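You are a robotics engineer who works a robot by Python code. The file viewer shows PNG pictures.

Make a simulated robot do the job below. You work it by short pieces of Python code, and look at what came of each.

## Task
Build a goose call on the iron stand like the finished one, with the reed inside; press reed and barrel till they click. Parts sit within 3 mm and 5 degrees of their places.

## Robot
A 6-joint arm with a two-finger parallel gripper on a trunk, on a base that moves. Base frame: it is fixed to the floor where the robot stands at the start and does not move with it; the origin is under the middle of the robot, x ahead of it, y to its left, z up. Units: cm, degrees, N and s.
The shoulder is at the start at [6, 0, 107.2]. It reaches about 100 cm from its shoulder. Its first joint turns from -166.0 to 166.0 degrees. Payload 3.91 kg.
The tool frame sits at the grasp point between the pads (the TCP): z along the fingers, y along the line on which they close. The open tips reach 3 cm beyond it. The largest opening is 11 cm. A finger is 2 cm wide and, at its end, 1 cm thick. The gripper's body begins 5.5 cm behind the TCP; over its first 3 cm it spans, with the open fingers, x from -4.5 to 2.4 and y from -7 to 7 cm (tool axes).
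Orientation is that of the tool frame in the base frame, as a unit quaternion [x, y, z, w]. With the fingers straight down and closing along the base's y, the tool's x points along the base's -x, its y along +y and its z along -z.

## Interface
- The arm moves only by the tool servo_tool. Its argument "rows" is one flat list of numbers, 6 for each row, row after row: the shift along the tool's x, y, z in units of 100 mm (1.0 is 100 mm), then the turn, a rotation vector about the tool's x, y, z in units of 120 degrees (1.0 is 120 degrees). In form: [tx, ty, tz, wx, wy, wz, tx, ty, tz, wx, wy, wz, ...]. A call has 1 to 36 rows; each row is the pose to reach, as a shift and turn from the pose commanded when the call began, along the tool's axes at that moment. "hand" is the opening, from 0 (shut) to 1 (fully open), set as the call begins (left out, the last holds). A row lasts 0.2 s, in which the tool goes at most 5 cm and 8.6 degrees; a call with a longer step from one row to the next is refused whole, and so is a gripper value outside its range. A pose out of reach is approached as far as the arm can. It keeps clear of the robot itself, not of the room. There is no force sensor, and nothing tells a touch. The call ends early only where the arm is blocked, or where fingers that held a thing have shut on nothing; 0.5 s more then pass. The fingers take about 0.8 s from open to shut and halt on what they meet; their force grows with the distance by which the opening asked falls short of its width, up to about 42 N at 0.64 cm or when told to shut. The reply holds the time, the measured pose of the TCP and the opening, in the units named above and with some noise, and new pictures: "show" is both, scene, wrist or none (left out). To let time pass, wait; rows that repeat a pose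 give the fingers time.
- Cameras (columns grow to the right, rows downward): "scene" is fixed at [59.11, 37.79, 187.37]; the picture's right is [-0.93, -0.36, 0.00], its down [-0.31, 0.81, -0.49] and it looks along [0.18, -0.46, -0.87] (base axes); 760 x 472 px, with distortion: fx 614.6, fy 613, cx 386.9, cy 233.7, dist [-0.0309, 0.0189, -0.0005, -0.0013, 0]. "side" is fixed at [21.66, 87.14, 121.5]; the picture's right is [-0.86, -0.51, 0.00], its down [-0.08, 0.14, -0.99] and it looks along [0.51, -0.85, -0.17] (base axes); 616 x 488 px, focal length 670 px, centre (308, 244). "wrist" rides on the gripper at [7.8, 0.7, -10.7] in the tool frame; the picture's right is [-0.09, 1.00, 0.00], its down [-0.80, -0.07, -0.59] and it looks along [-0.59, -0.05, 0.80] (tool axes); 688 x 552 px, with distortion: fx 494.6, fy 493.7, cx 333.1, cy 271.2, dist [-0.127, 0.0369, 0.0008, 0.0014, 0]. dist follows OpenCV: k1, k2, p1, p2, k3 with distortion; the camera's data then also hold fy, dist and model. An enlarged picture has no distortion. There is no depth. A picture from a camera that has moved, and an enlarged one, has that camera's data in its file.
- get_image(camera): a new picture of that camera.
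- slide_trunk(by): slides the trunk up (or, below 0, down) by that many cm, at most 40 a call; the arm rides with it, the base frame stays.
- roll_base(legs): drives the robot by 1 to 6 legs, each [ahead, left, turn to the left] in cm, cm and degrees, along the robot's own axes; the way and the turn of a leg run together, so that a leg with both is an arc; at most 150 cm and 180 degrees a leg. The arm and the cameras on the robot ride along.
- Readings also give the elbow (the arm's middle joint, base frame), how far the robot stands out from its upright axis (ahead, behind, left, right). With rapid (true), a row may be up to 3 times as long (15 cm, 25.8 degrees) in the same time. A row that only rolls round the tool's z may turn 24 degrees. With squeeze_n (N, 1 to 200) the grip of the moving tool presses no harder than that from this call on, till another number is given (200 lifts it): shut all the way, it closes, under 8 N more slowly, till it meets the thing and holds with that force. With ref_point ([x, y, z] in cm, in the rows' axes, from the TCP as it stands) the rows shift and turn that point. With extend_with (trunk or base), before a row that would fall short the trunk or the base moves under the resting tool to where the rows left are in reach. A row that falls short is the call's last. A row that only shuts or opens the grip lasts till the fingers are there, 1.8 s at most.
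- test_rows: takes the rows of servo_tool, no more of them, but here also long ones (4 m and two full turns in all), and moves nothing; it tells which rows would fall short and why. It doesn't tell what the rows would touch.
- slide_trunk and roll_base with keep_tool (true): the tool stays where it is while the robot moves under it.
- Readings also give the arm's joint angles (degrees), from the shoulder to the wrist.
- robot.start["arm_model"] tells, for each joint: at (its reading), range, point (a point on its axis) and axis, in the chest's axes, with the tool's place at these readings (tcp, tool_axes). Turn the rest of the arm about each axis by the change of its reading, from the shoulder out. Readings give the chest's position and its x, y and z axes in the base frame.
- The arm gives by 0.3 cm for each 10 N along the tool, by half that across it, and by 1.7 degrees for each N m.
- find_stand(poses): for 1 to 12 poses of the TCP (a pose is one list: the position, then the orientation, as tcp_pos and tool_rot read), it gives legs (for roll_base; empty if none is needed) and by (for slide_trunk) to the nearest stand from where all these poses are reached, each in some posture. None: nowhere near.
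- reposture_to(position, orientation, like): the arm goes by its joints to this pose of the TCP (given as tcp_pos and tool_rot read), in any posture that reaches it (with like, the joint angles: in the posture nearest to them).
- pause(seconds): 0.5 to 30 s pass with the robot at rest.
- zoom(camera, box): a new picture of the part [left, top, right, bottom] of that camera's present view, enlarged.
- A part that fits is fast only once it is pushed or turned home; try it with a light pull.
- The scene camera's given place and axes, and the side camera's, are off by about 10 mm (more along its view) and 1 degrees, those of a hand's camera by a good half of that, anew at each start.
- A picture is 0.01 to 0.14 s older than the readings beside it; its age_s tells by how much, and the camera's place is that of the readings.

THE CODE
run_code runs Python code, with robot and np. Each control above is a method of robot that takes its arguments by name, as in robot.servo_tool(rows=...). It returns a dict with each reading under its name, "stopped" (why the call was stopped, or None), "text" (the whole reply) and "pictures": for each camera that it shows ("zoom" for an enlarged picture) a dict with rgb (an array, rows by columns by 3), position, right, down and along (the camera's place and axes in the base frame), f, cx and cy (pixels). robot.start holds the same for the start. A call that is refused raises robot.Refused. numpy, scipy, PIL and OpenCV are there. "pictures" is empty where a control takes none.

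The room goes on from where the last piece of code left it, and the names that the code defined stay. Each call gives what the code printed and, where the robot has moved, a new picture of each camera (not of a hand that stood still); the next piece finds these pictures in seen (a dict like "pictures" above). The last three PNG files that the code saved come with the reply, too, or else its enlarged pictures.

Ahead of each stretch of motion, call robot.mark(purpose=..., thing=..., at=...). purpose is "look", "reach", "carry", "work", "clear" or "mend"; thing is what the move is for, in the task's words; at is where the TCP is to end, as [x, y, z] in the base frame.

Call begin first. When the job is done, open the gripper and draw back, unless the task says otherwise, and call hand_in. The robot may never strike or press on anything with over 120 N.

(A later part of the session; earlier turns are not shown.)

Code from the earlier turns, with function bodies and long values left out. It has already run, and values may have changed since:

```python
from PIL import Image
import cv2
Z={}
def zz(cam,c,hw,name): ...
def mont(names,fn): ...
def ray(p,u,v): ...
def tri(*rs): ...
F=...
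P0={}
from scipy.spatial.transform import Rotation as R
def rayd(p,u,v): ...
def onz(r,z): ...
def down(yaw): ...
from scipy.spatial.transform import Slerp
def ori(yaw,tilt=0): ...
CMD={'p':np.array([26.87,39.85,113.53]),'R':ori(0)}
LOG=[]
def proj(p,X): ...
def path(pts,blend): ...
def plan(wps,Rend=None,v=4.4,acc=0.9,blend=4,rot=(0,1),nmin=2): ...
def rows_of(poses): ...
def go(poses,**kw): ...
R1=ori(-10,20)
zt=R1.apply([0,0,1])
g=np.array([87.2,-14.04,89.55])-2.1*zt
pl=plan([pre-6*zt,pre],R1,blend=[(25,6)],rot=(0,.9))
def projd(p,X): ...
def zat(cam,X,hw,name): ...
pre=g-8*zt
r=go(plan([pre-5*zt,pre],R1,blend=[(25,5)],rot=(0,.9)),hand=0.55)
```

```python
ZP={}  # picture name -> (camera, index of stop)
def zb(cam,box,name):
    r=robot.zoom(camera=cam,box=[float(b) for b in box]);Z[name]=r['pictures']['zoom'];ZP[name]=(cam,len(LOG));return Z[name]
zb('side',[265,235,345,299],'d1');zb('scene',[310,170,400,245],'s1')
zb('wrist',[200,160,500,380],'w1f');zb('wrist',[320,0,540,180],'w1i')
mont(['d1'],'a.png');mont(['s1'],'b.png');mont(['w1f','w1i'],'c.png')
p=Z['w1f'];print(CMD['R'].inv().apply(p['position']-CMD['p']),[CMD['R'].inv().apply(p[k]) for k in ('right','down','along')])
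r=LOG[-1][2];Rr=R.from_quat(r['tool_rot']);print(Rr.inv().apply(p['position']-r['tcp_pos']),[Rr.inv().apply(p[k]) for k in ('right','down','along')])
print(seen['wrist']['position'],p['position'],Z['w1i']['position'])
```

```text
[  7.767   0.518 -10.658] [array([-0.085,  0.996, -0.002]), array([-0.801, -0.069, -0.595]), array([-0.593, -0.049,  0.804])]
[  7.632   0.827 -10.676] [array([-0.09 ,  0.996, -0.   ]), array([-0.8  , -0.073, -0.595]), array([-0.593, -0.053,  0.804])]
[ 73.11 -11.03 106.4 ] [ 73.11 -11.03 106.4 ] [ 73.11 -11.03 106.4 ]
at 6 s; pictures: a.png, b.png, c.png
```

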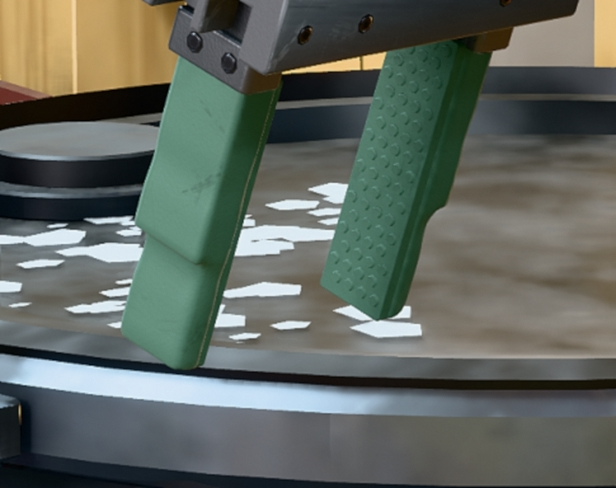

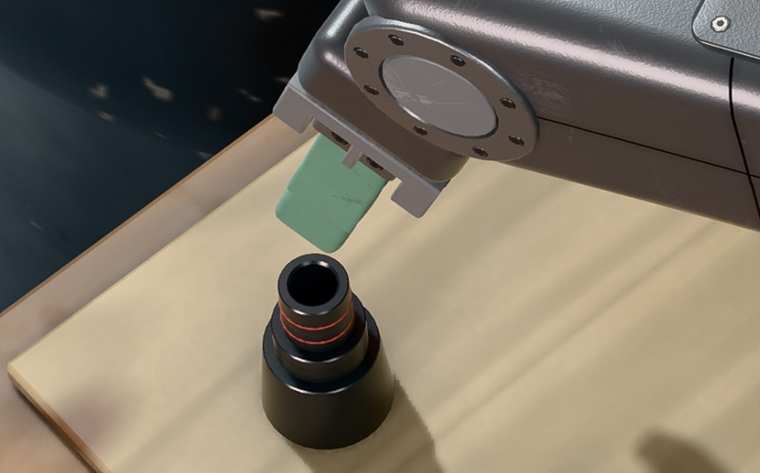

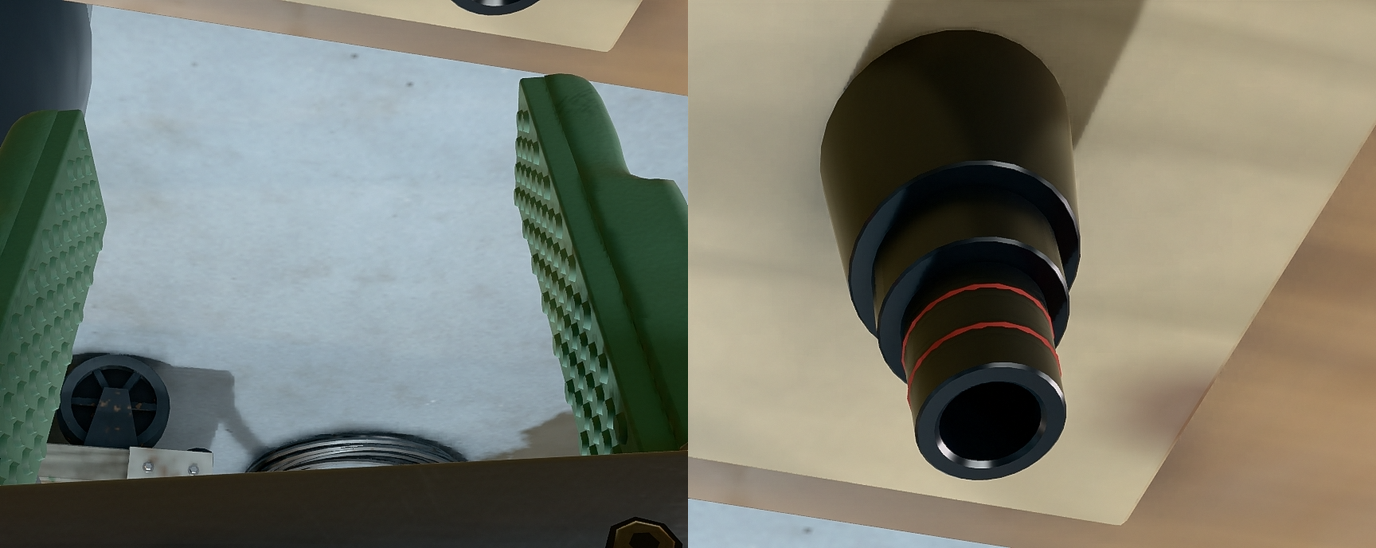

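```python
from scipy.optimize import least_squares
for n in Z:
    if n not in ZP: ZP[n]=('wrist' if n[0]=='w' else 'side' if (n[0]=='d' or n.endswith('side')) else 'scene',0)
PAR={} # name -> [value, prior mean, prior sigma]
def par(n,v,s):
    v=np.atleast_1d(np.array(v,float));PAR[n]=[v.copy(),v.copy(),np.ones_like(v)*s]
for c in ('scene','side'): par(c+'_t',[0,0,0],[1,1,1.6]);par(c+'_r',[0,0,0],1.0)
par('wrist_t',[0,0,0],.6);par('wrist_r',[0,0,0],.6)
par('off',[0,0,0],.3);par('fd',0.05,.1);par('fw',0.95,.06);par('fz',2.98,.03)
w0=robot.start['pictures']['wrist']
WR=R.from_matrix(np.stack([ori(0).inv().apply(w0[k]) for k in ('right','down','along')],1)).as_matrix();WT=np.array([7.8,.7,-10.7])
FIX={c:(np.array(Z[n]['position']),R.from_matrix(np.stack([Z[n][k] for k in ('right','down','along')],1)).as_matrix()) for c,n in (('scene','s1'),('side','d1'))}
STOP={0:(np.array([26.87,39.85,113.53]),ori(0),11.0)}
def addstop(op=None,st=.04,sr=.1):
    k=len(LOG);STOP[k]=(LOG[-1][0],LOG[-1][1],LOG[-1][2]['opening'] if op is None else op);par('t%d'%k,[0,0,0],st);par('r%d'%k,[0,0,0],sr);return k
par('t0',[0,0,0],.04);par('r0',[0,0,0],.1);addstop(6.05)
def rv(v): return cv2.Rodrigues(np.radians(np.array(v,float)))[0]
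def tool(V,k):
    key=('tool',k)
    if key not in V: V[key]=(STOP[k][0]+V['t%d'%k],rv(V['r%d'%k])@STOP[k][1].as_matrix())
    return V[key]
def cam(V,n):
    c,k=ZP[n];key=(c,k if c=='wrist' else 0)
    if key not in V:
        if c=='wrist':
            p,M=tool(V,k);V[key]=(p+M@(WT+WR@V['wrist_t']),M@WR@rv(V['wrist_r']))
        else:
            p,M=FIX[c];V[key]=(p+M@V[c+'_t'],M@rv(V[c+'_r']))
    return V[key]
def pj(V,n,X):
    p,M=cam(V,n);c=(np.atleast_2d(X)-p)@M;z=Z[n]
    return np.stack([z['cx']+z['f']*c[:,0]/c[:,2],z['cy']+z['f']*c[:,1]/c[:,2]],1)
def rayc(V,n,u,v):
    p,M=cam(V,n);z=Z[n];d=M@np.array([(u-z['cx'])/z['f'],(v-z['cy'])/z['f'],1]);return p,d/np.linalg.norm(d)
def T(V,k,x): p,M=tool(V,k);return p+np.array(x)@M.T
OBS={}
def ob_pt(n,name,u,v,s=1.5): OBS[(n,name)]=lambda V:(pj(V,n,V[name])[0]-[u,v])/s
def ob_tip(n,sx,sy,u,v,s=2.):
    k=ZP[n][1];OBS[(n,'tip',sx,sy)]=lambda V:(pj(V,n,T(V,k,[sx*V['fw'][0],sy*(STOP[k][2]/2+V['fd'][0]),V['fz'][0]]))[0]-[u,v])/s
for k,(a,b) in F.items():
    par(k,P0[k],50)
    for o in (a,b): ob_pt(o[0],k,o[1],o[2],1.2 if k.endswith('top') else 4)
for a in [('w0L',1,-1,475,73),('w0L',-1,-1,515,202),('w0R',1,1,159,66),('w0R',-1,1,141,203),('w1f',1,-1,81,110),('w1f',-1,-1,107,222),('w1f',1,1,519,78),('w1f',-1,1,515,190),('d1',-1,-1,321,284),('d1',1,-1,378,320),('d1',1,1,203,366)]: ob_tip(*a)
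OBS['s1f']=lambda V:(pj(V,'s1',T(V,1,[0,3.02+.9,2.9]))[0]-[303.5,235])/3
ob_pt('w1i','ins_top',302.5,421.5,1.5)
par('bz',83.8,50)
def circ(c,r,n=72,M=np.eye(3)):
    a=np.linspace(0,2*np.pi,n+1);return np.array(c)+np.stack([r*np.cos(a),r*np.sin(a),0*a],1)@M.T
def cdist(V,n,c,r,uv,ax=np.array([0,0,1.])):
    # pixel distance (first order) of points from a projected circle
    p,M=cam(V,n);z=Z[n];uv=np.array(uv,float)
    def f(uv):
        d=np.c_[(uv[:,0]-z['cx'])/z['f'],(uv[:,1]-z['cy'])/z['f'],np.ones(len(uv))]@M.T
        X=p+d*(((c-p)@ax)/(d@ax))[:,None];return np.linalg.norm(X-c,axis=1)-r
    f0=f(uv);return f0/np.hypot((f(uv+[.1,0])-f0)*10,(f(uv+[0,.1])-f0)*10)
def ob_circ(n,key,cf,rn,uv,s=1.5): OBS[(n,key)]=lambda V:cdist(V,n,cf(V),V[rn][0],uv)/s
def base_of(nm): return lambda V:np.r_[V[nm][:2],V['bz']]
par('r_bell',2.03,.3);par('r_ten',1.04,.3);par('r_barb',1.8,.3)
ob_circ('w1i','ten',lambda V:V['ins_top'],'r_ten',[(227,425),(378,417),(310,363),(296,480)])
ob_circ('w1i','bell',base_of('ins_top'),'r_bell',[(275,30),(133,160),(168,78),(350,58)],2)
ob_circ('s_ins','bell',base_of('ins_top'),'r_bell',[(275,245),(205.5,185),(348.5,180)])
ob_circ('s_ins','ten',lambda V:V['ins_top'],'r_ten',[(223,67),(299,67),(261,34.5)])
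ob_circ('d_ins','bell',base_of('ins_top'),'r_bell',[(135,323),(286,323),(210,345)])
ob_circ('d_ins','ten',lambda V:V['ins_top'],'r_ten',[(168,88),(246,88)])
ob_circ('s_fin','bell',base_of('fin_top'),'r_bell',[(303,343),(437,343),(370,396)])
ob_circ('d_bar','finb',base_of('fin_top'),'r_bell',[(44,213),(112,232)])
ob_circ('d_bar','barb',base_of('bar_top'),'r_barb',[(385,369),(520,369),(452,389)])
ob_circ('s_bar','barb',base_of('bar_top'),'r_barb',[(444.5,285),(503,341),(560,315)],2)
OBS['lev']=lambda V:np.array([V['st_c%d'%i][2]-V['st_c4'][2] for i in (1,2,3)]+[V['board_c'][2]-V['bz'][0]])/.15
def solve(show=3,only=None):
    names=[n for n in PAR if only is None or n in only];idx=np.cumsum([0]+[len(PAR[n][0]) for n in names])
    def un(x):
        V={n:PAR[n][0] for n in PAR};V.update({n:x[idx[i]:idx[i+1]] for i,n in enumerate(names)});return V
    def f(x):
        V=un(x);return np.concatenate([(V[n]-PAR[n][1])/PAR[n][2] for n in names]+[np.atleast_1d(o(V)) for o in OBS.values()])
    s=least_squares(f,np.concatenate([PAR[n][0] for n in names]),loss='soft_l1',f_scale=2,x_scale='jac',max_nfev=40)
    V=un(s.x);sd=np.sqrt(np.diag(np.linalg.pinv(s.jac.T@s.jac)));SD={n:sd[idx[i]:idx[i+1]] for i,n in enumerate(names)}
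    for n in names: PAR[n][0]=V[n].copy()
    for k,o in OBS.items():
        if np.abs(o(V)).max()>show: print('res',k,o(V) if len(np.atleast_1d(o(V)))<7 else (np.sqrt(np.mean(o(V)**2)),np.abs(o(V)).max()))
    print('cost',s.cost);return V,SD
V,SD=solve(1.5)
for n in PAR: print(n,V[n],SD[n])
```

```text
res ('w1f', 'tip', -1, 1) [0.189 2.755]
cost 11.050139667424158
scene_t [0.738 0.274 0.365] [0.423 0.532 0.837]
scene_r [-1.128 -0.42   0.216] [0.278 0.209 0.309]
side_t [-0.304 -0.344  0.759] [0.67  0.339 0.938]
side_r [ 0.179 -0.28   0.393] [0.158 0.321 0.102]
wrist_t [ 0.124 -0.018 -0.676] [0.101 0.093 0.108]
wrist_r [ 0.079 -0.377 -0.395] [0.32  0.324 0.119]
off [ 0. -0. -0.] [0.3 0.3 0.3]
fd [0.082] [0.029]
fw [0.969] [0.013]
fz [2.977] [0.03]
t0 [-0.  0. -0.] [0.04 0.04 0.04]
r0 [ 0. -0. -0.] [0.1 0.1 0.1]
t1 [ 0.  0. -0.] [0.04 0.04 0.04]
r1 [-0.023  0.003 -0.003] [0.096 0.099 0.099]
ins_top [ 85.718 -10.356  92.28 ] [0.06  0.05  0.072]
band_top [77.518 -7.243 87.157] [0.082 0.092 0.107]
fin_top [ 78.428 -30.468  97.925] [0.132 0.186 0.079]
bar_top [ 64.338 -21.285  93.694] [0.166 0.178 0.078]
reed_top [ 71.075 -17.218  90.995] [0.117 0.131 0.087]
pin_top [ 53.065 -15.071  90.373] [0.245 0.222 0.109]
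st_c1 [ 61.25  -15.378  86.515] [0.206 0.238 0.166]
st_c2 [ 52.696 -23.098  86.578] [0.267 0.305 0.167]
st_c3 [ 44.941 -14.783  86.556] [0.317 0.308 0.167]
st_c4 [53.375 -6.838 86.562] [0.261 0.249 0.152]
board_c [ 58.213 -25.504  85.904] [0.231 0.279 0.159]
bz [85.973] [0.108]
r_bell [1.982] [0.021]
r_ten [1.011] [0.012]
r_barb [1.726] [0.028]
at 6 s; pictures: none, as the robot has not moved
```

```python
g=np.r_[V['ins_top'][:2],91.5]-2.15*zt
def mark(p,t,a): robot.mark(purpose=p,thing=t,at=[round(float(x),2) for x in a])
mark('reach','black insert of the goose call',g)
r=go(plan([g-3*zt,g],v=1.6,acc=.5,blend=[(4,2.5)]))
addstop(6.05)
def zon(c,X,hw,name):
    if c=='wrist':
        k=len(LOG);p,M=STOP[k][0],STOP[k][1].as_matrix();p,M=p+M@(WT+WR@V['wrist_t']),M@WR@rv(V['wrist_r'])
    else: p,M=cam(V,'s1' if c=='scene' else 'd1')
    q=dict(robot.start['pictures'][c]);q.update(position=p,right=M[:,0],down=M[:,1],along=M[:,2])
    u,v=projd(q,X)[0];h,w=q['rgb'].shape[:2];hh=hw*h/w
    u=np.clip(u,hw,w-hw);v=np.clip(v,hh,h-hh)
    return zb(c,[u-hw,v-hh,u+hw,v+hh],name)
zon('side',V['ins_top']-[0,0,1],40,'d2');zon('scene',V['ins_top'],45,'s2');zb('wrist',[200,110,500,350],'w2')
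mont(['d2'],'a.png');mont(['s2'],'b.png');mont(['w2'],'c.png')
V={n:PAR[n][0] for n in PAR}
print(pj(V,'w2',V['ins_top']))
for n in ('d2','w2'): print(pj(V,n,T(V,2,[[sx*.97,sy*3.1,2.98] for sy in (-1,1) for sx in (1,-1)])))
```

```text
stopped None t 7.7 cmd [ 84.994 -10.228  93.52 ] read-cmd [-0.074 -0.272  0.14 ] rot err [-0.134  0.009  0.188] open 6.09 joints [2.2, 69.5, 0.0, 35.7, -3.2, 54.9, 9.0] chest [0.21, -0.0, 107.35]
[[304.464 321.386]]
[[418.182 259.178]
 [360.539 219.355]
 [235.397 313.988]
 [177.168 272.105]]
[[ 85.221 204.208]
 [110.543 315.483]
 [516.375 173.253]
 [512.679 289.067]]
at 8 s; pictures: scene, wrist, side, a.png, b.png, c.png
```

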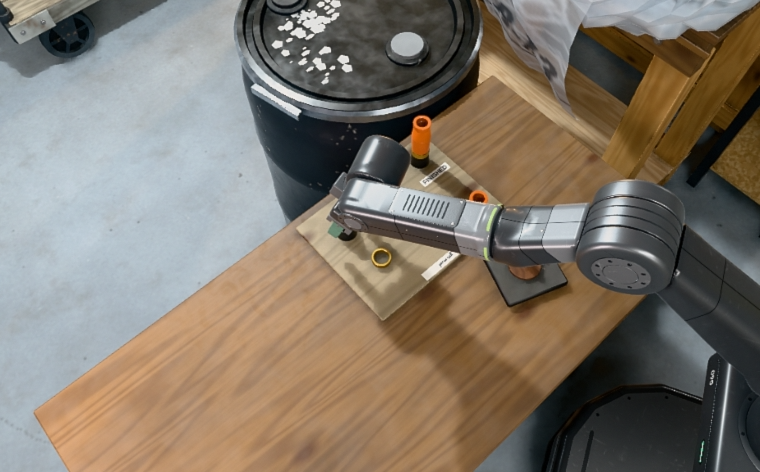

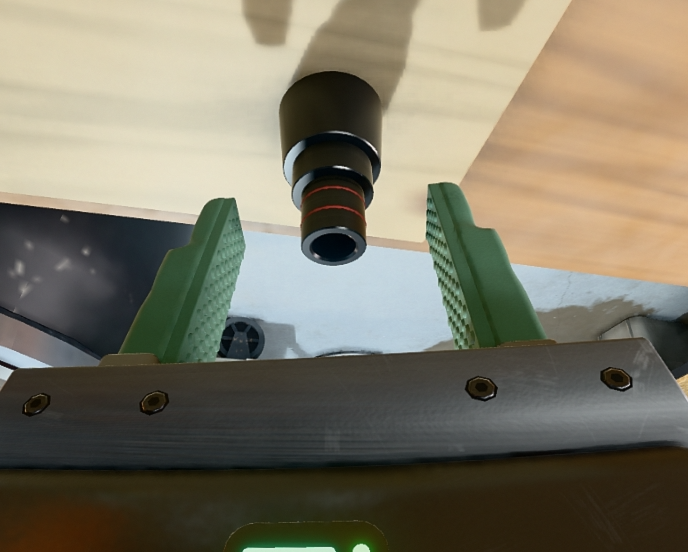

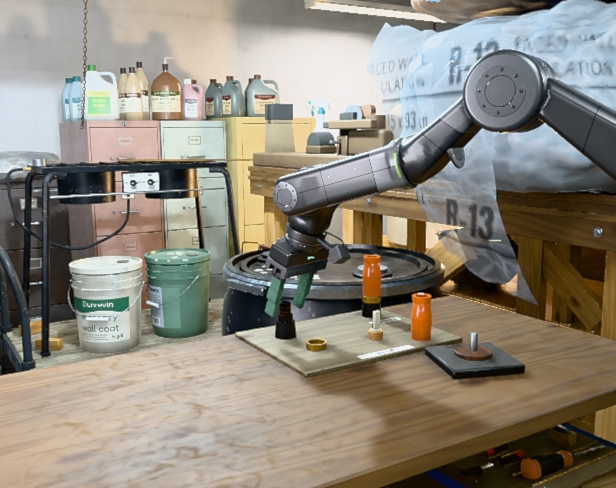

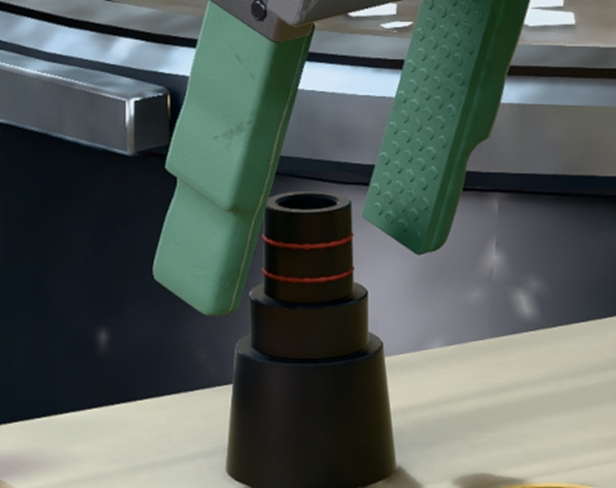

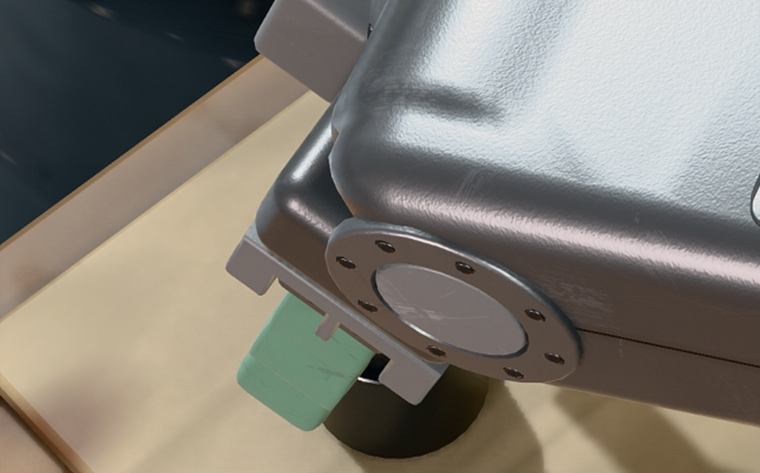

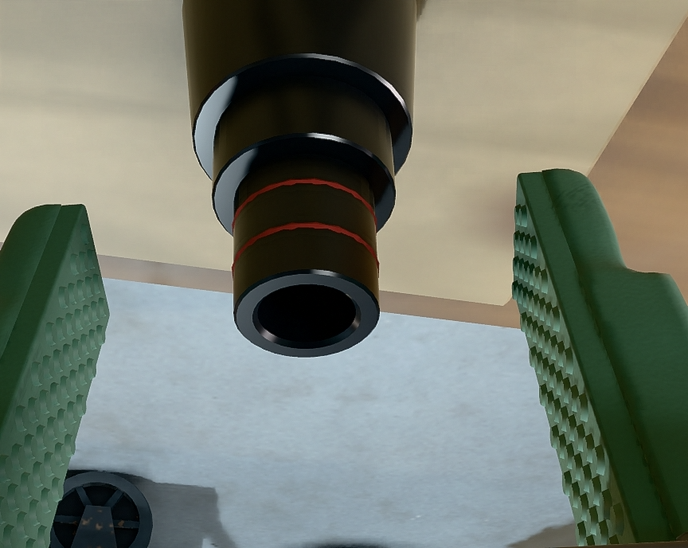

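```python
for k in (1,2): PAR['t%d'%k][2][:]=.06;PAR['r%d'%k][2][:]=.15
ob_circ('w2','ten',lambda V:V['ins_top'],'r_ten',[(233.5,315),(380,311),(305,270),(308,357)])
for a in [('d2',-1,-1,362,215),('d2',1,-1,419,254),('d2',1,1,236,309)]: ob_tip(*a)
V,SD=solve(2);print(V['ins_top'],V['pin_top'],V['t1'],V['t2'],V['bz'])
def hold(n=1): return [(CMD['p'].copy(),CMD['R'])]*n
r=go(hold(1),hand=0,squeeze_n=20)
addstop();PAR['t3'][0][:]=V['t2']
zon('side',V['ins_top']-[0,0,2.5],40,'d3');zb('wrist',[200,50,480,275],'w3')
mont(['d3'],'a.png');mont(['w3'],'b.png')
```

```text
res ('w1f', 'tip', -1, 1) [0.272 2.742]
cost 11.643852047343824
[ 85.727 -10.338  92.223] [ 52.946 -15.094  90.307] [-0.001  0.015 -0.033] [ 0.003 -0.015  0.033] [85.89]
stopped None t 10.6 cmd [ 84.994 -10.228  93.52 ] read-cmd [-0.074 -0.322  0.19 ] rot err [-0.012  0.112  0.206] open 1.96 joints [2.2, 69.5, 0.0, 35.6, -3.3, 55.1, 9.0] chest [0.2, -0.0, 107.35]
at 11 s; pictures: scene, wrist, side, a.png, b.png
```

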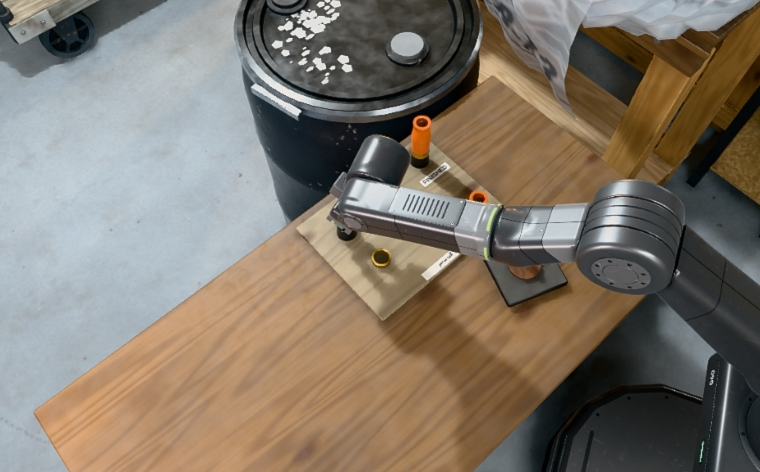

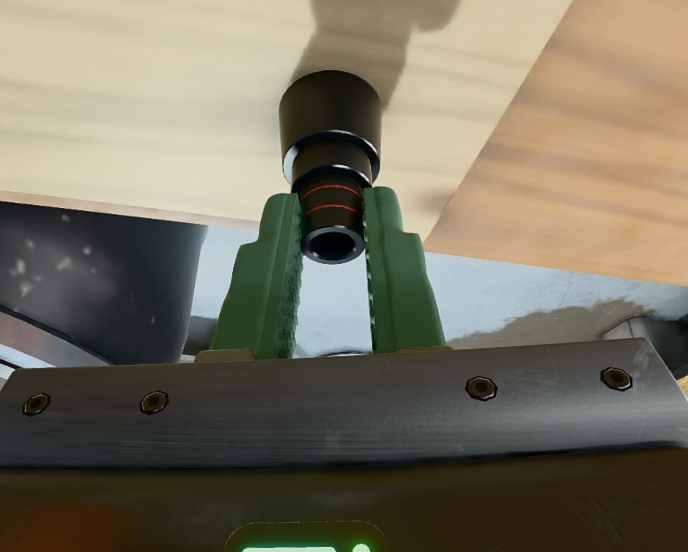

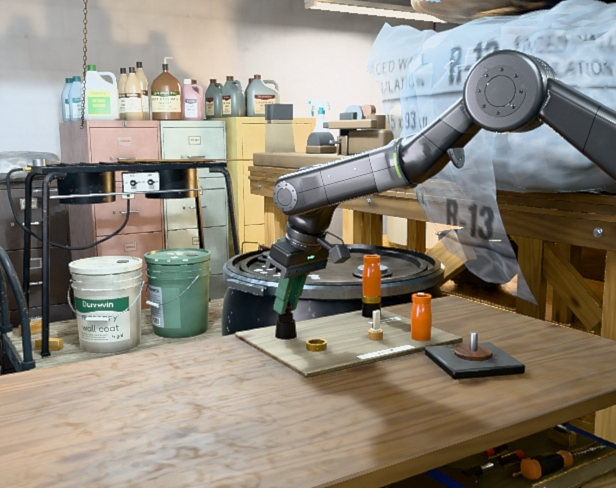

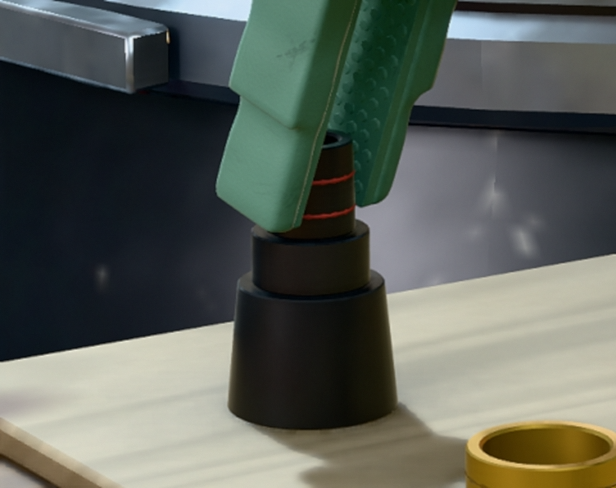

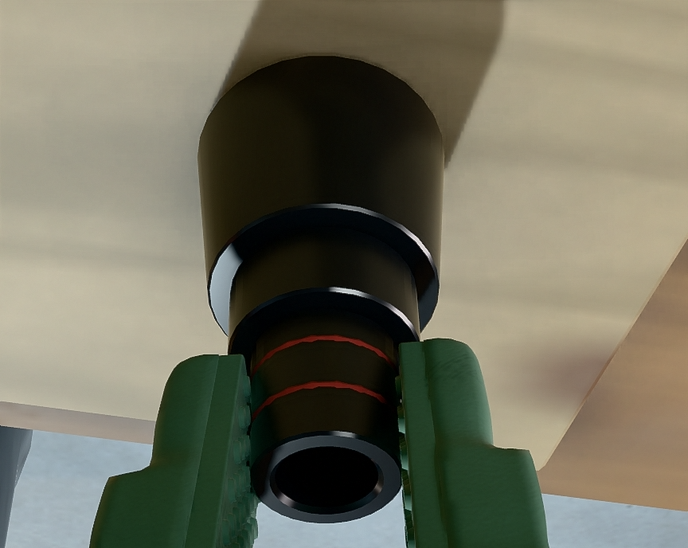

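```python
insb=np.r_[V['ins_top'][:2],V['bz']]
OFF=CMD['p']-insb
tgt=V['pin_top']+[0,0,1.8]+OFF
mark('carry','black insert onto the iron stand',V['pin_top']+[0,0,-3]+OFF)
r=go(plan([CMD['p']+[0,0,9],np.r_[tgt[:2],CMD['p'][2]+9],tgt],v=3.6,acc=.7,blend=[(6,8),(8,2.7)]))
addstop(st=.08,sr=.15);V={n:PAR[n][0] for n in PAR}
zon('side',V['pin_top']+[0,0,3],55,'d4');zon('scene',V['pin_top'],55,'s4');zb('wrist',[190,0,470,225],'w4')
mont(['d4'],'a.png');mont(['s4'],'b.png');mont(['w4'],'c.png')
```

```text
stopped stopped in row 13: the held thing left the tool; the commanded pose is now the measured one t 13.4 cmd [ 52.212 -14.984  99.738] read-cmd [6.558 0.784 2.852] rot err [-0.114  0.007  0.076] open 0.56 joints [7.8, 33.9, 0.0, 89.7, -1.6, 36.4, 3.2] chest [0.06, -0.07, 107.29]
time: 13.4
tcp_pos: [58.77, -14.2, 102.59]
tool_rot: [0.085, 0.981, -0.016, 0.173]
opening: 0.56
joint angles: [7.8, 33.9, 0.0, 89.7, -1.6, 36.4, 3.2]
elbow: [25.67, -2.7, 145.72]
joints allow a turn about the tool's z of: [170.0, -170.0]
trunk travel left (down, up): [-48.7, 5.3]
robot x, y, heading: [-0.01, -0.1, 0.1]
stands out: [61.3, 28.0, 28.0, 28.0]
chest position: [0.06, -0.07, 107.29]
chest axes: [[1.0, 0.0, -0.0007], [0.0, 1.0, 0.0004], [0.0007, -0.0004, 1.0]]
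stopped in row 13: the held thing left the tool; the commanded pose is now the measured one
at 13 s; pictures: scene, wrist, side, a.png, b.png, c.png
```

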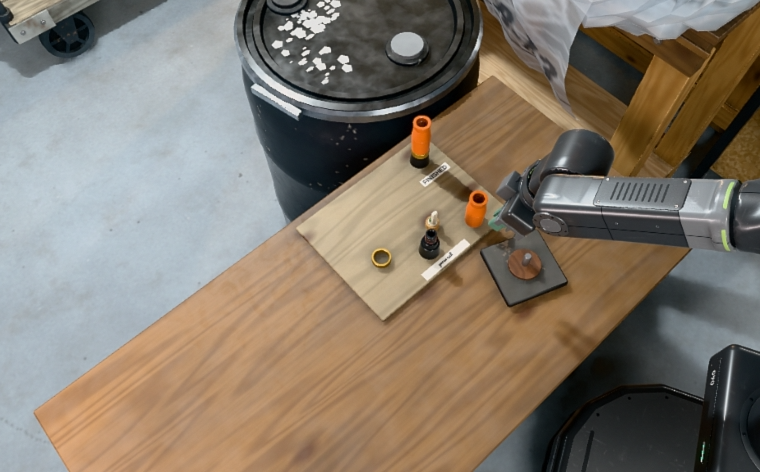

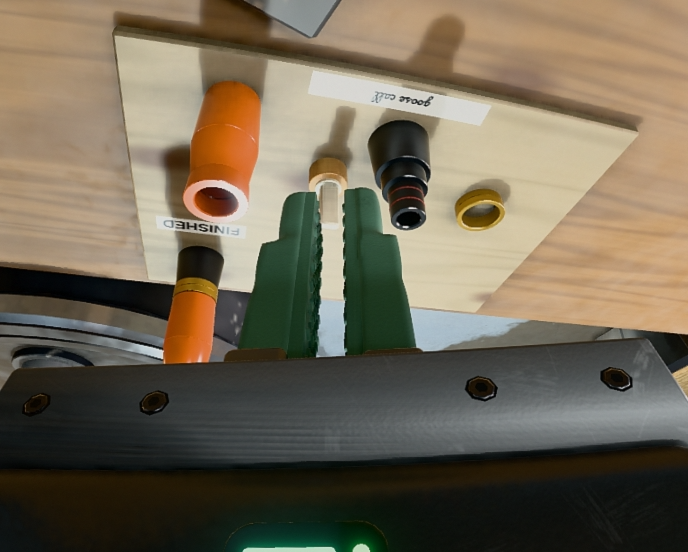

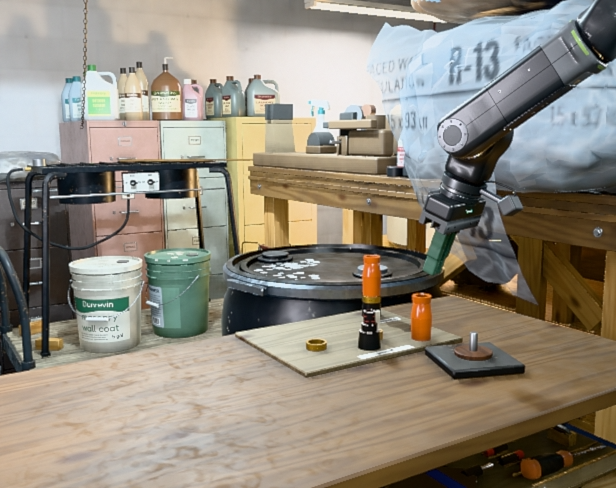

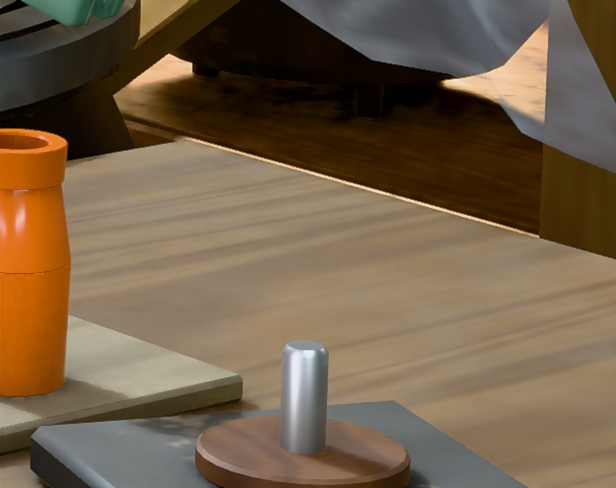

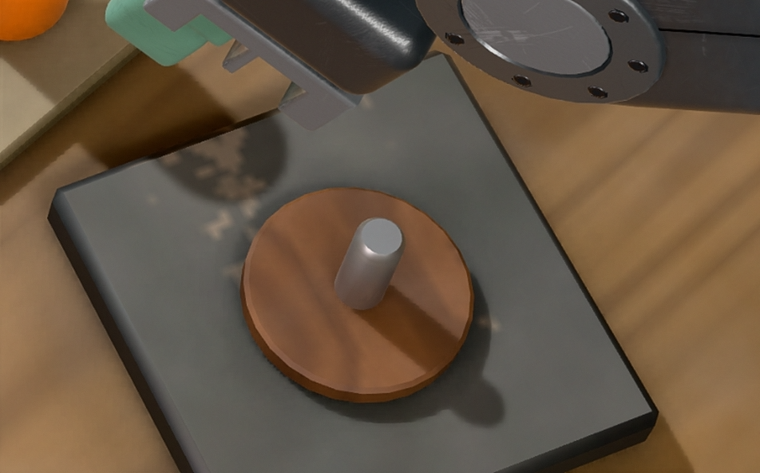

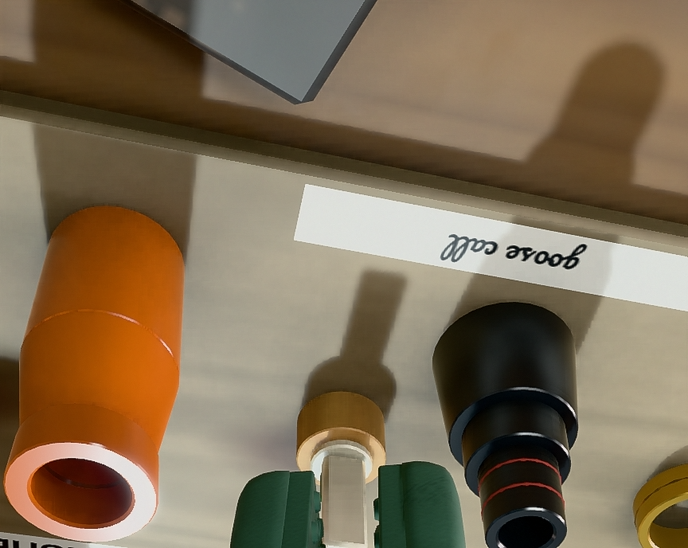

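```python
CMD['p']=np.array(r['tcp_pos'])+[.08,.2,-.08]
STOP[4]=(CMD['p'].copy(),CMD['R'],0.56);par('t4',[0,0,0],.2);par('r4',[0,0,0],.2)
V={n:PAR[n][0] for n in PAR}
zb('side',[400,225,470,281],'d4f');zb('side',[330,290,410,354],'d4i');zb('scene',[390,205,480,265],'s4i')
zb('wrist',[350,110,520,246],'w4i');zb('wrist',[160,72,360,232],'w4b');zb('wrist',[270,140,400,244],'w4r')
mont(['d4f','d4i'],'a.png');mont(['s4i','ref_reed_scene'],'b.png');mont(['w4i','w4b'],'c.png')
```

```text
at 13 s; pictures: a.png, b.png, c.png
```

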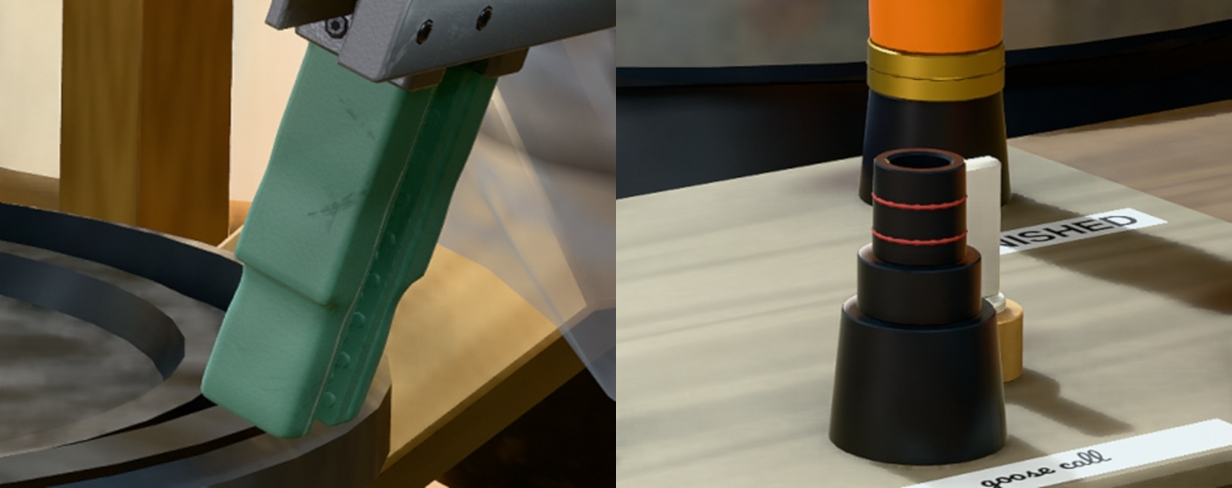

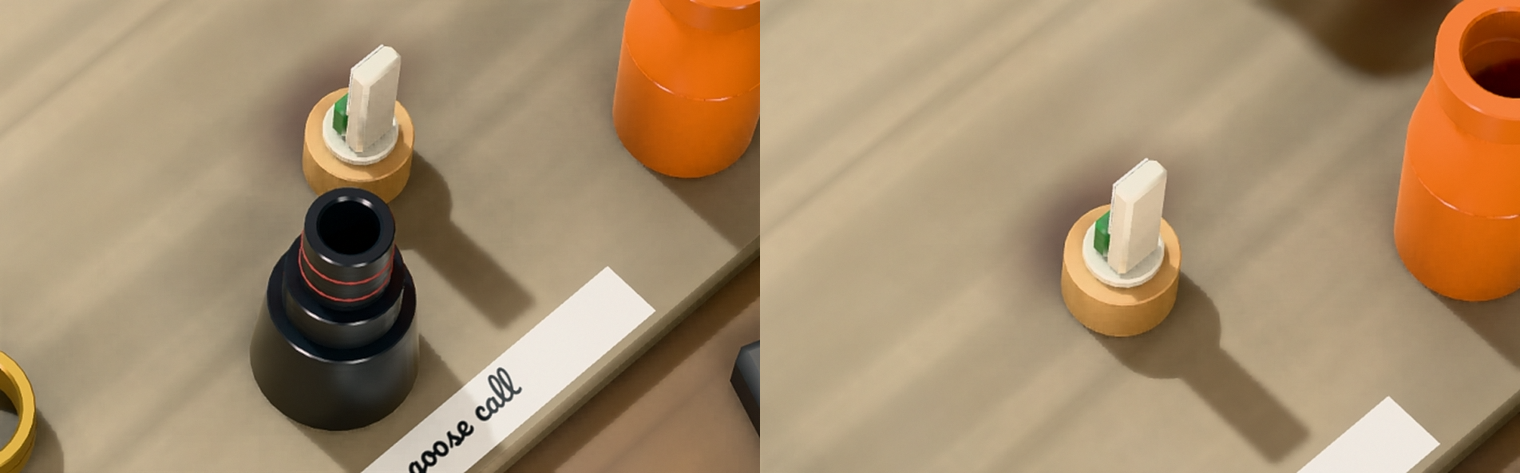

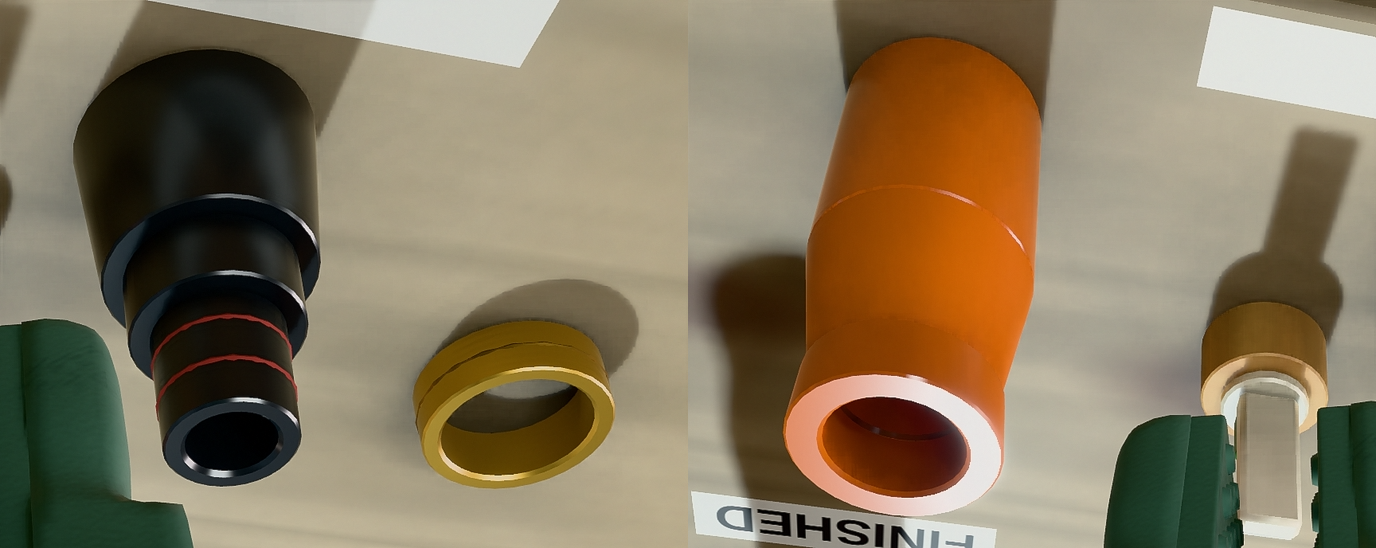

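```python
from scipy.ndimage import map_coordinates,gaussian_filter
x,e=tri(rayc(V,'d4i',920-616,160),rayc(V,'s4i',350,227));print(x,e)
par('ins2',x,50);par('r_band',1.78,.3);par('r_bart',1.66,.3);par('r_hold',1.28,.3);par('hold',V['reed_top'],50)
top=lambda nm:(lambda V:V[nm])
ob_pt('d4i','ins2',304,160);ob_pt('s4i','ins2',350,227)
ob_circ('w4i','ten',top('ins2'),'r_ten',[(162,448),(302,435),(235,397),(228,487)])
ob_circ('w4i','band',top('band_top'),'r_band',[(422,445),(615,410),(530,366),(497,489)])
ob_circ('w4b','bart',top('bar_top'),'r_bart',[(95,432),(316,458),(195,374),(220,516)])
OBS['samez']=lambda V:(V['ins2'][2]-V['ins_top'][2])/.01
for nm,obs in dict(lab1=[('s4i',608,267),('w4',294,240),('d_bar',367,414)],lab2=[('s4i',656,310),('w4',305,184),('d_bar',408,431)]).items():
    par(nm,tri(*[rayc(V,*o) for o in obs])[0],50)
    for o in obs: ob_pt(o[0],nm,o[1],o[2],2)
ob_tip('d4f',1,1,306,434,3)
V,SD=solve(2)
def edges(n,c,r,arc=(0,360),w=4,N=28,ax=None,thr=3):
    # arc is measured from the side facing the camera
    p,M=cam(V,n);a0=np.arctan2(p[1]-c[1],p[0]-c[0]);a=a0+np.radians(np.linspace(arc[0],arc[1],N))
    Mx=np.eye(3) if ax is None else R.align_vectors([ax],[[0,0,1]])[0].as_matrix()
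    f=lambda a:pj(V,n,c+np.stack([r*np.cos(a),r*np.sin(a),0*a],1)@Mx.T)
    uv=f(a);t=f(a+.01)-uv;t/=np.linalg.norm(t,axis=1)[:,None];nr=np.c_[t[:,1],-t[:,0]]
    im=gaussian_filter(Z[n]['rgb'].astype(float),(.8,.8,0));s=np.arange(-w-1,w+1.01,.25);out=[]
    for q,m,tt in zip(uv,nr,t):
        if not(w<q[0]<im.shape[1]-w and w<q[1]<im.shape[0]-w): continue
        pr=0
        for o in (-1.5,0,1.5):
            P=q+s[:,None]*m+o*tt;pr=pr+np.stack([map_coordinates(im[...,k],[P[:,1],P[:,0]],order=1) for k in range(3)],1)/3
        gr=np.linalg.norm(pr[8:]-pr[:-8],axis=1)/2;i=gr.argmax()
        if gr[i]>thr and 0<i<len(gr)-1: out.append(q+s[i+4]*m)
    return np.array(out)
EP={}
def auto(n,key,cf,rn,arc=(0,360),s=2.,**k):
    uv=edges(n,cf(V),V[rn][0],arc,**k)
    if len(uv)>2: ob_circ(n,key,cf,rn,uv,s);EP[(n,key)]=(uv,cf,rn)
def draw(n,extra=()):
    im=Z[n]['rgb'].copy()
    for (m,key),(uv,cf,rn) in EP.items():
        if m==n:
            cv2.polylines(im,[np.round(pj(V,n,circ(cf(V),V[rn][0]))*16).astype(np.int32)],False,(0,255,255),1,cv2.LINE_AA,4)
            for q in uv: cv2.circle(im,tuple(np.round(q).astype(int)),1,(255,0,255),-1)
    for X in extra: cv2.polylines(im,[np.round(pj(V,n,X)*16).astype(np.int32)],False,(0,255,0),1,cv2.LINE_AA,4)
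    return im
def show(names,fn,extra=()): Image.fromarray(np.hstack([np.pad(a,((0,552-a.shape[0]),(0,0),(0,0))) for a in [draw(n,extra) for n in names]])).save(fn)
for it in range(2):
    for n in ('w1i','w2','ref_ins_scene','s1'): auto(n,'ten',top('ins_top'),'r_ten',(95,265))
    for n in ('w1i','ref_ins_scene','s1','ref_ins_side'): auto(n,'bell',base_of('ins_top'),'r_bell',(-80,80))
    for n in ('w4i','s4i'): auto(n,'ten',top('ins2'),'r_ten',(95,265))
    for n in ('w4i','s4i','d4i'): auto(n,'bell',base_of('ins2'),'r_bell',(-80,80))
    for n in ('w4i','ref_band_scene','ref_band_side'): auto(n,'band',top('band_top'),'r_band',(95,265));auto(n,'bandb',base_of('band_top'),'r_band',(-80,80),s=4)
    for n in ('w4b','ref_bar_scene','ref_bar_side'): auto(n,'bart',top('bar_top'),'r_bart',(95,265));auto(n,'barb',base_of('bar_top'),'r_barb',(-80,80))
    for n in ('w4r','s_reed','d_reed'): auto(n,'hold',base_of('hold'),'r_hold',(-80,80),w=7,s=3)
    V,SD=solve(2.5)
for n in PAR: print(n,V[n],SD[n])
show(['w4i','w4b'],'a.png');show(['s4i','d4i'],'b.png');show(['s_reed','d_reed'],'c.png')
```

```text
[ 70.003 -12.217  92.235] [0.01, 0.01]
res ('w1f', 'tip', -1, 1) [0.442 2.673]
cost 14.131157485471027
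res ('w1f', 'tip', -1, 1) [0.418 2.652]
res ('w4r', 'hold') (np.float64(0.9622774877272818), np.float64(3.8778762149019346))
cost 50.807143823437784
res ('w1f', 'tip', -1, 1) [0.393 2.68 ]
cost 45.114576759112126
scene_t [ 0.577  0.365 -0.073] [0.246 0.233 0.499]
scene_r [-1.109 -0.322  0.274] [0.117 0.121 0.175]
side_t [-0.443 -0.442  0.082] [0.428 0.178 0.552]
side_r [ 0.129 -0.203  0.429] [0.079 0.205 0.047]
wrist_t [ 0.134  0.004 -0.748] [0.062 0.054 0.082]
wrist_r [ 0.118 -0.402 -0.425] [0.171 0.201 0.104]
off [-0. -0. -0.] [0.3 0.3 0.3]
fd [0.103] [0.022]
fw [0.972] [0.012]
fz [2.977] [0.03]
t0 [ 0. -0.  0.] [0.04 0.04 0.04]
r0 [-0.  0.  0.] [0.1 0.1 0.1]
t1 [-0.003  0.005 -0.032] [0.046 0.044 0.047]
r1 [ 0.013 -0.023 -0.022] [0.118 0.132 0.145]
ins_top [ 85.731 -10.339  92.212] [0.051 0.045 0.057]
band_top [77.534 -7.253 86.984] [0.059 0.057 0.067]
fin_top [ 78.369 -30.558  97.872] [0.089 0.11  0.073]
bar_top [ 64.224 -21.311  93.627] [0.108 0.097 0.057]
reed_top [ 70.997 -17.228  90.918] [0.084 0.086 0.07 ]
pin_top [ 52.896 -15.054  90.289] [0.153 0.133 0.076]
st_c1 [ 61.124 -15.374  86.408] [0.151 0.191 0.138]
st_c2 [ 52.511 -23.126  86.467] [0.182 0.222 0.139]
st_c3 [ 44.727 -14.761  86.447] [0.203 0.219 0.133]
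st_c4 [53.222 -6.785 86.455] [0.172 0.186 0.117]
board_c [ 58.056 -25.555  85.784] [0.163 0.198 0.134]
bz [85.853] [0.068]
r_bell [1.99] [0.011]
r_ten [1.017] [0.008]
r_barb [1.721] [0.013]
t2 [-0.005 -0.007  0.033] [0.047 0.044 0.048]
r2 [ 0.004  0.005 -0.005] [0.144 0.149 0.146]
t3 [ 0. -0. -0.] [0.04 0.04 0.04]
r3 [ 0. -0.  0.] [0.1 0.1 0.1]
t4 [ 0.097  0.006 -0.019] [0.132 0.097 0.063]
r4 [-0.168  0.049  0.063] [0.141 0.155 0.171]
ins2 [ 69.994 -12.207  92.211] [0.08  0.07  0.057]
r_band [1.765] [0.011]
r_bart [1.631] [0.012]
r_hold [1.304] [0.012]
hold [ 71.19  -17.272  90.932] [ 0.079  0.073 50.   ]
lab1 [ 64.673 -16.698  85.877] [0.108 0.098 0.087]
lab2 [ 63.274 -15.996  85.859] [0.112 0.1   0.086]
at 13 s; pictures: a.png, b.png, c.png
```

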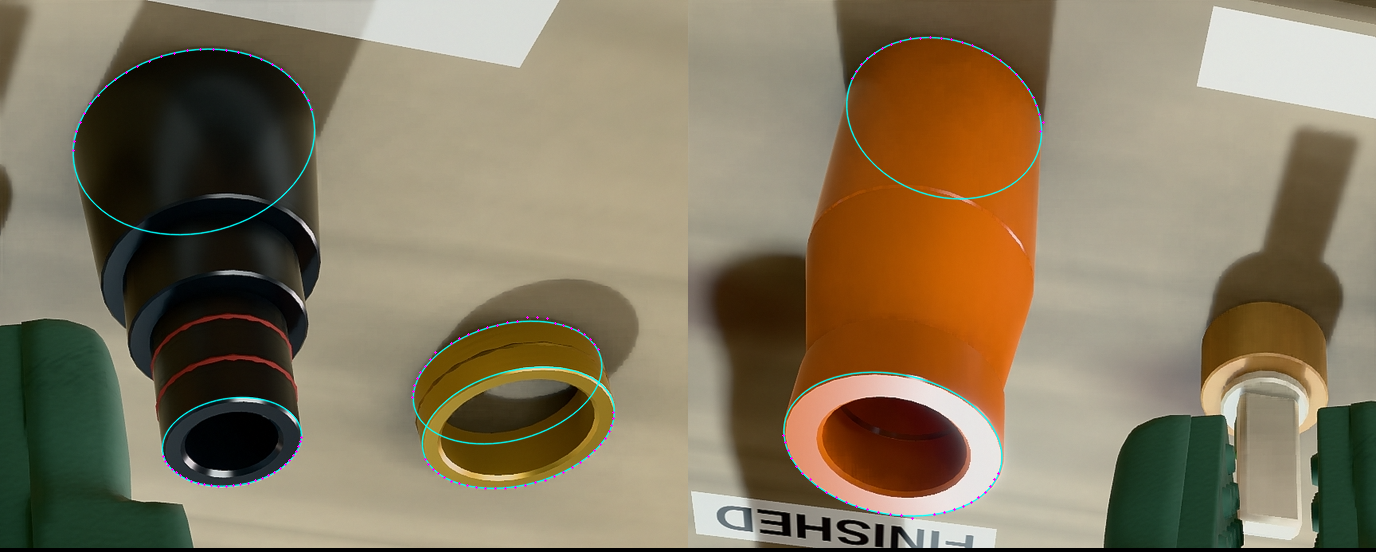

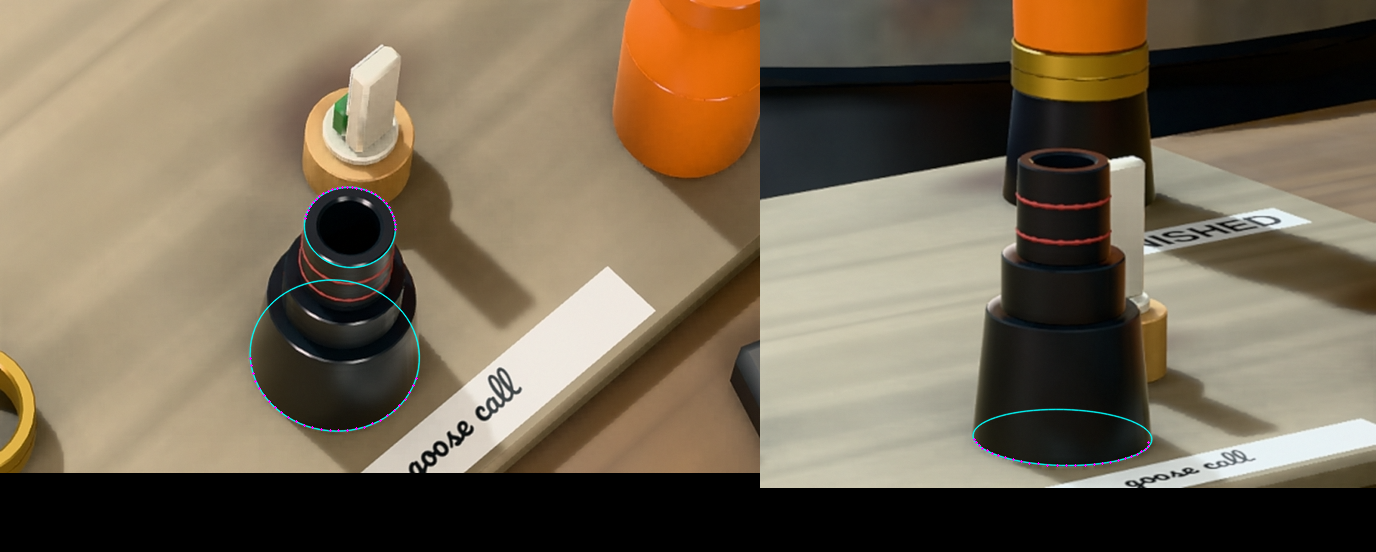

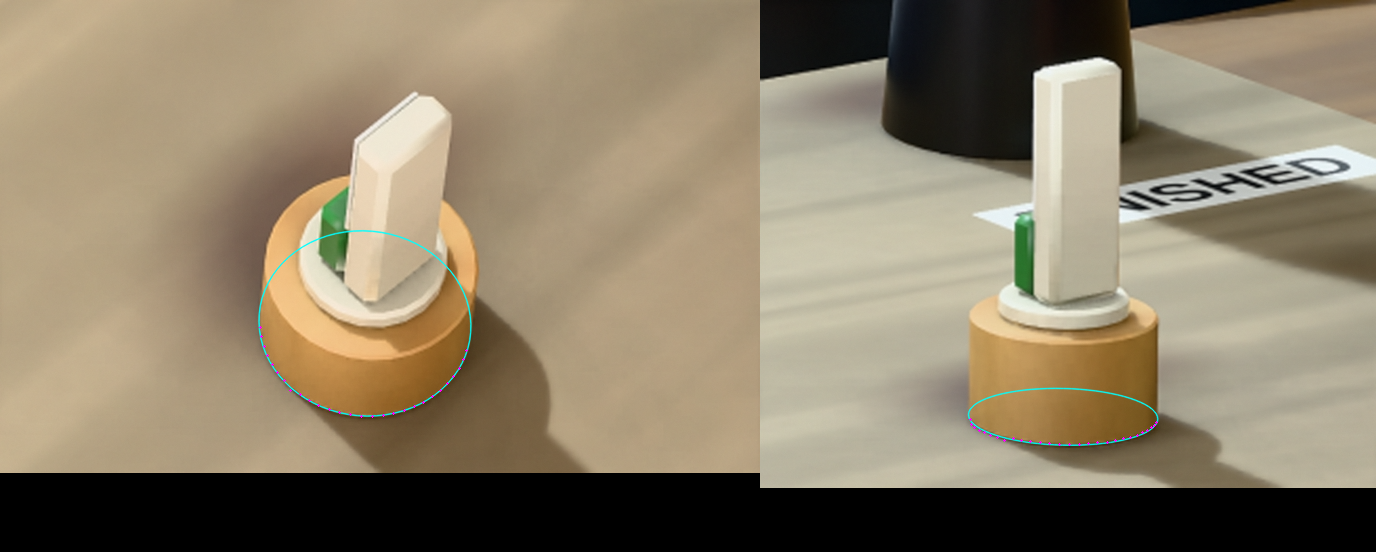

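```python
CMD['p']=tool(V,4)[0].copy()
g=np.r_[V['ins2'][:2],V['bz'][0]+1.0+3]
mark('mend','black insert that slipped out',g)
def go(poses,**kw):
    r=robot.servo_tool(rows=rows_of(poses),**kw)
    if r['stopped']:
        print(r['text']);CMD['p'],CMD['R']=np.array(r['tcp_pos'])+[.1,.2,-.08],R.from_quat(r['tool_rot'])
    else: CMD['p'],CMD['R']=poses[-1][0].copy(),poses[-1][1]
    LOG.append((CMD['p'].copy(),CMD['R'],r))
    print('stop',len(LOG),'stopped',r['stopped'],'t',r['time'],'cmd',CMD['p'],'read-cmd',np.array(r['tcp_pos'])-CMD['p'],'rot err',(R.from_quat(r['tool_rot'])*CMD['R'].inv()).as_rotvec(degrees=True),'open',r['opening'],'joints',r['joint angles'])
    k=addstop(st=.1,sr=.2);V['t%d'%k]=np.zeros(3);V['r%d'%k]=np.zeros(3)
    if not r['stopped']:
        d=np.linalg.norm(STOP[k][0]-STOP[k-1][0]);s=.02+.004*d
        OBS[('tie',k)]=lambda V:np.r_[(V['t%d'%k]-V['t%d'%(k-1)])/s,(V['r%d'%k]-V['r%d'%(k-1)])/(2.5*s)]
    return r
r=go(plan([g+[0,0,9],g],ori(-37),v=2.0,acc=.5,blend=[(6,3.5)],rot=(0,.62)),hand=0.55,squeeze_n=200)
zon('side',V['ins2']-[0,0,2.5],42,'d5');zb('wrist',[190,110,490,350],'w5')
show(['d5','w5'],'a.png',[circ(V['ins2'],1.017),circ(base_of('ins2')(V),1.99)]+[T(V,5,[[.97,s*3.1,0],[.97,s*3.1,2.98],[-.97,s*3.1,2.98],[-.97,s*3.1,0]]) for s in (1,-1)])
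```

```text
stop 5 stopped None t 16.7 cmd [ 69.994 -12.207  89.853] read-cmd [ 0.046 -0.283 -0.133] rot err [-0.254 -0.036  0.166] open 6.07 joints [5.3, 61.6, 0.0, 57.1, -0.1, 61.2, 31.7]
at 17 s; pictures: scene, wrist, side, a.png
```

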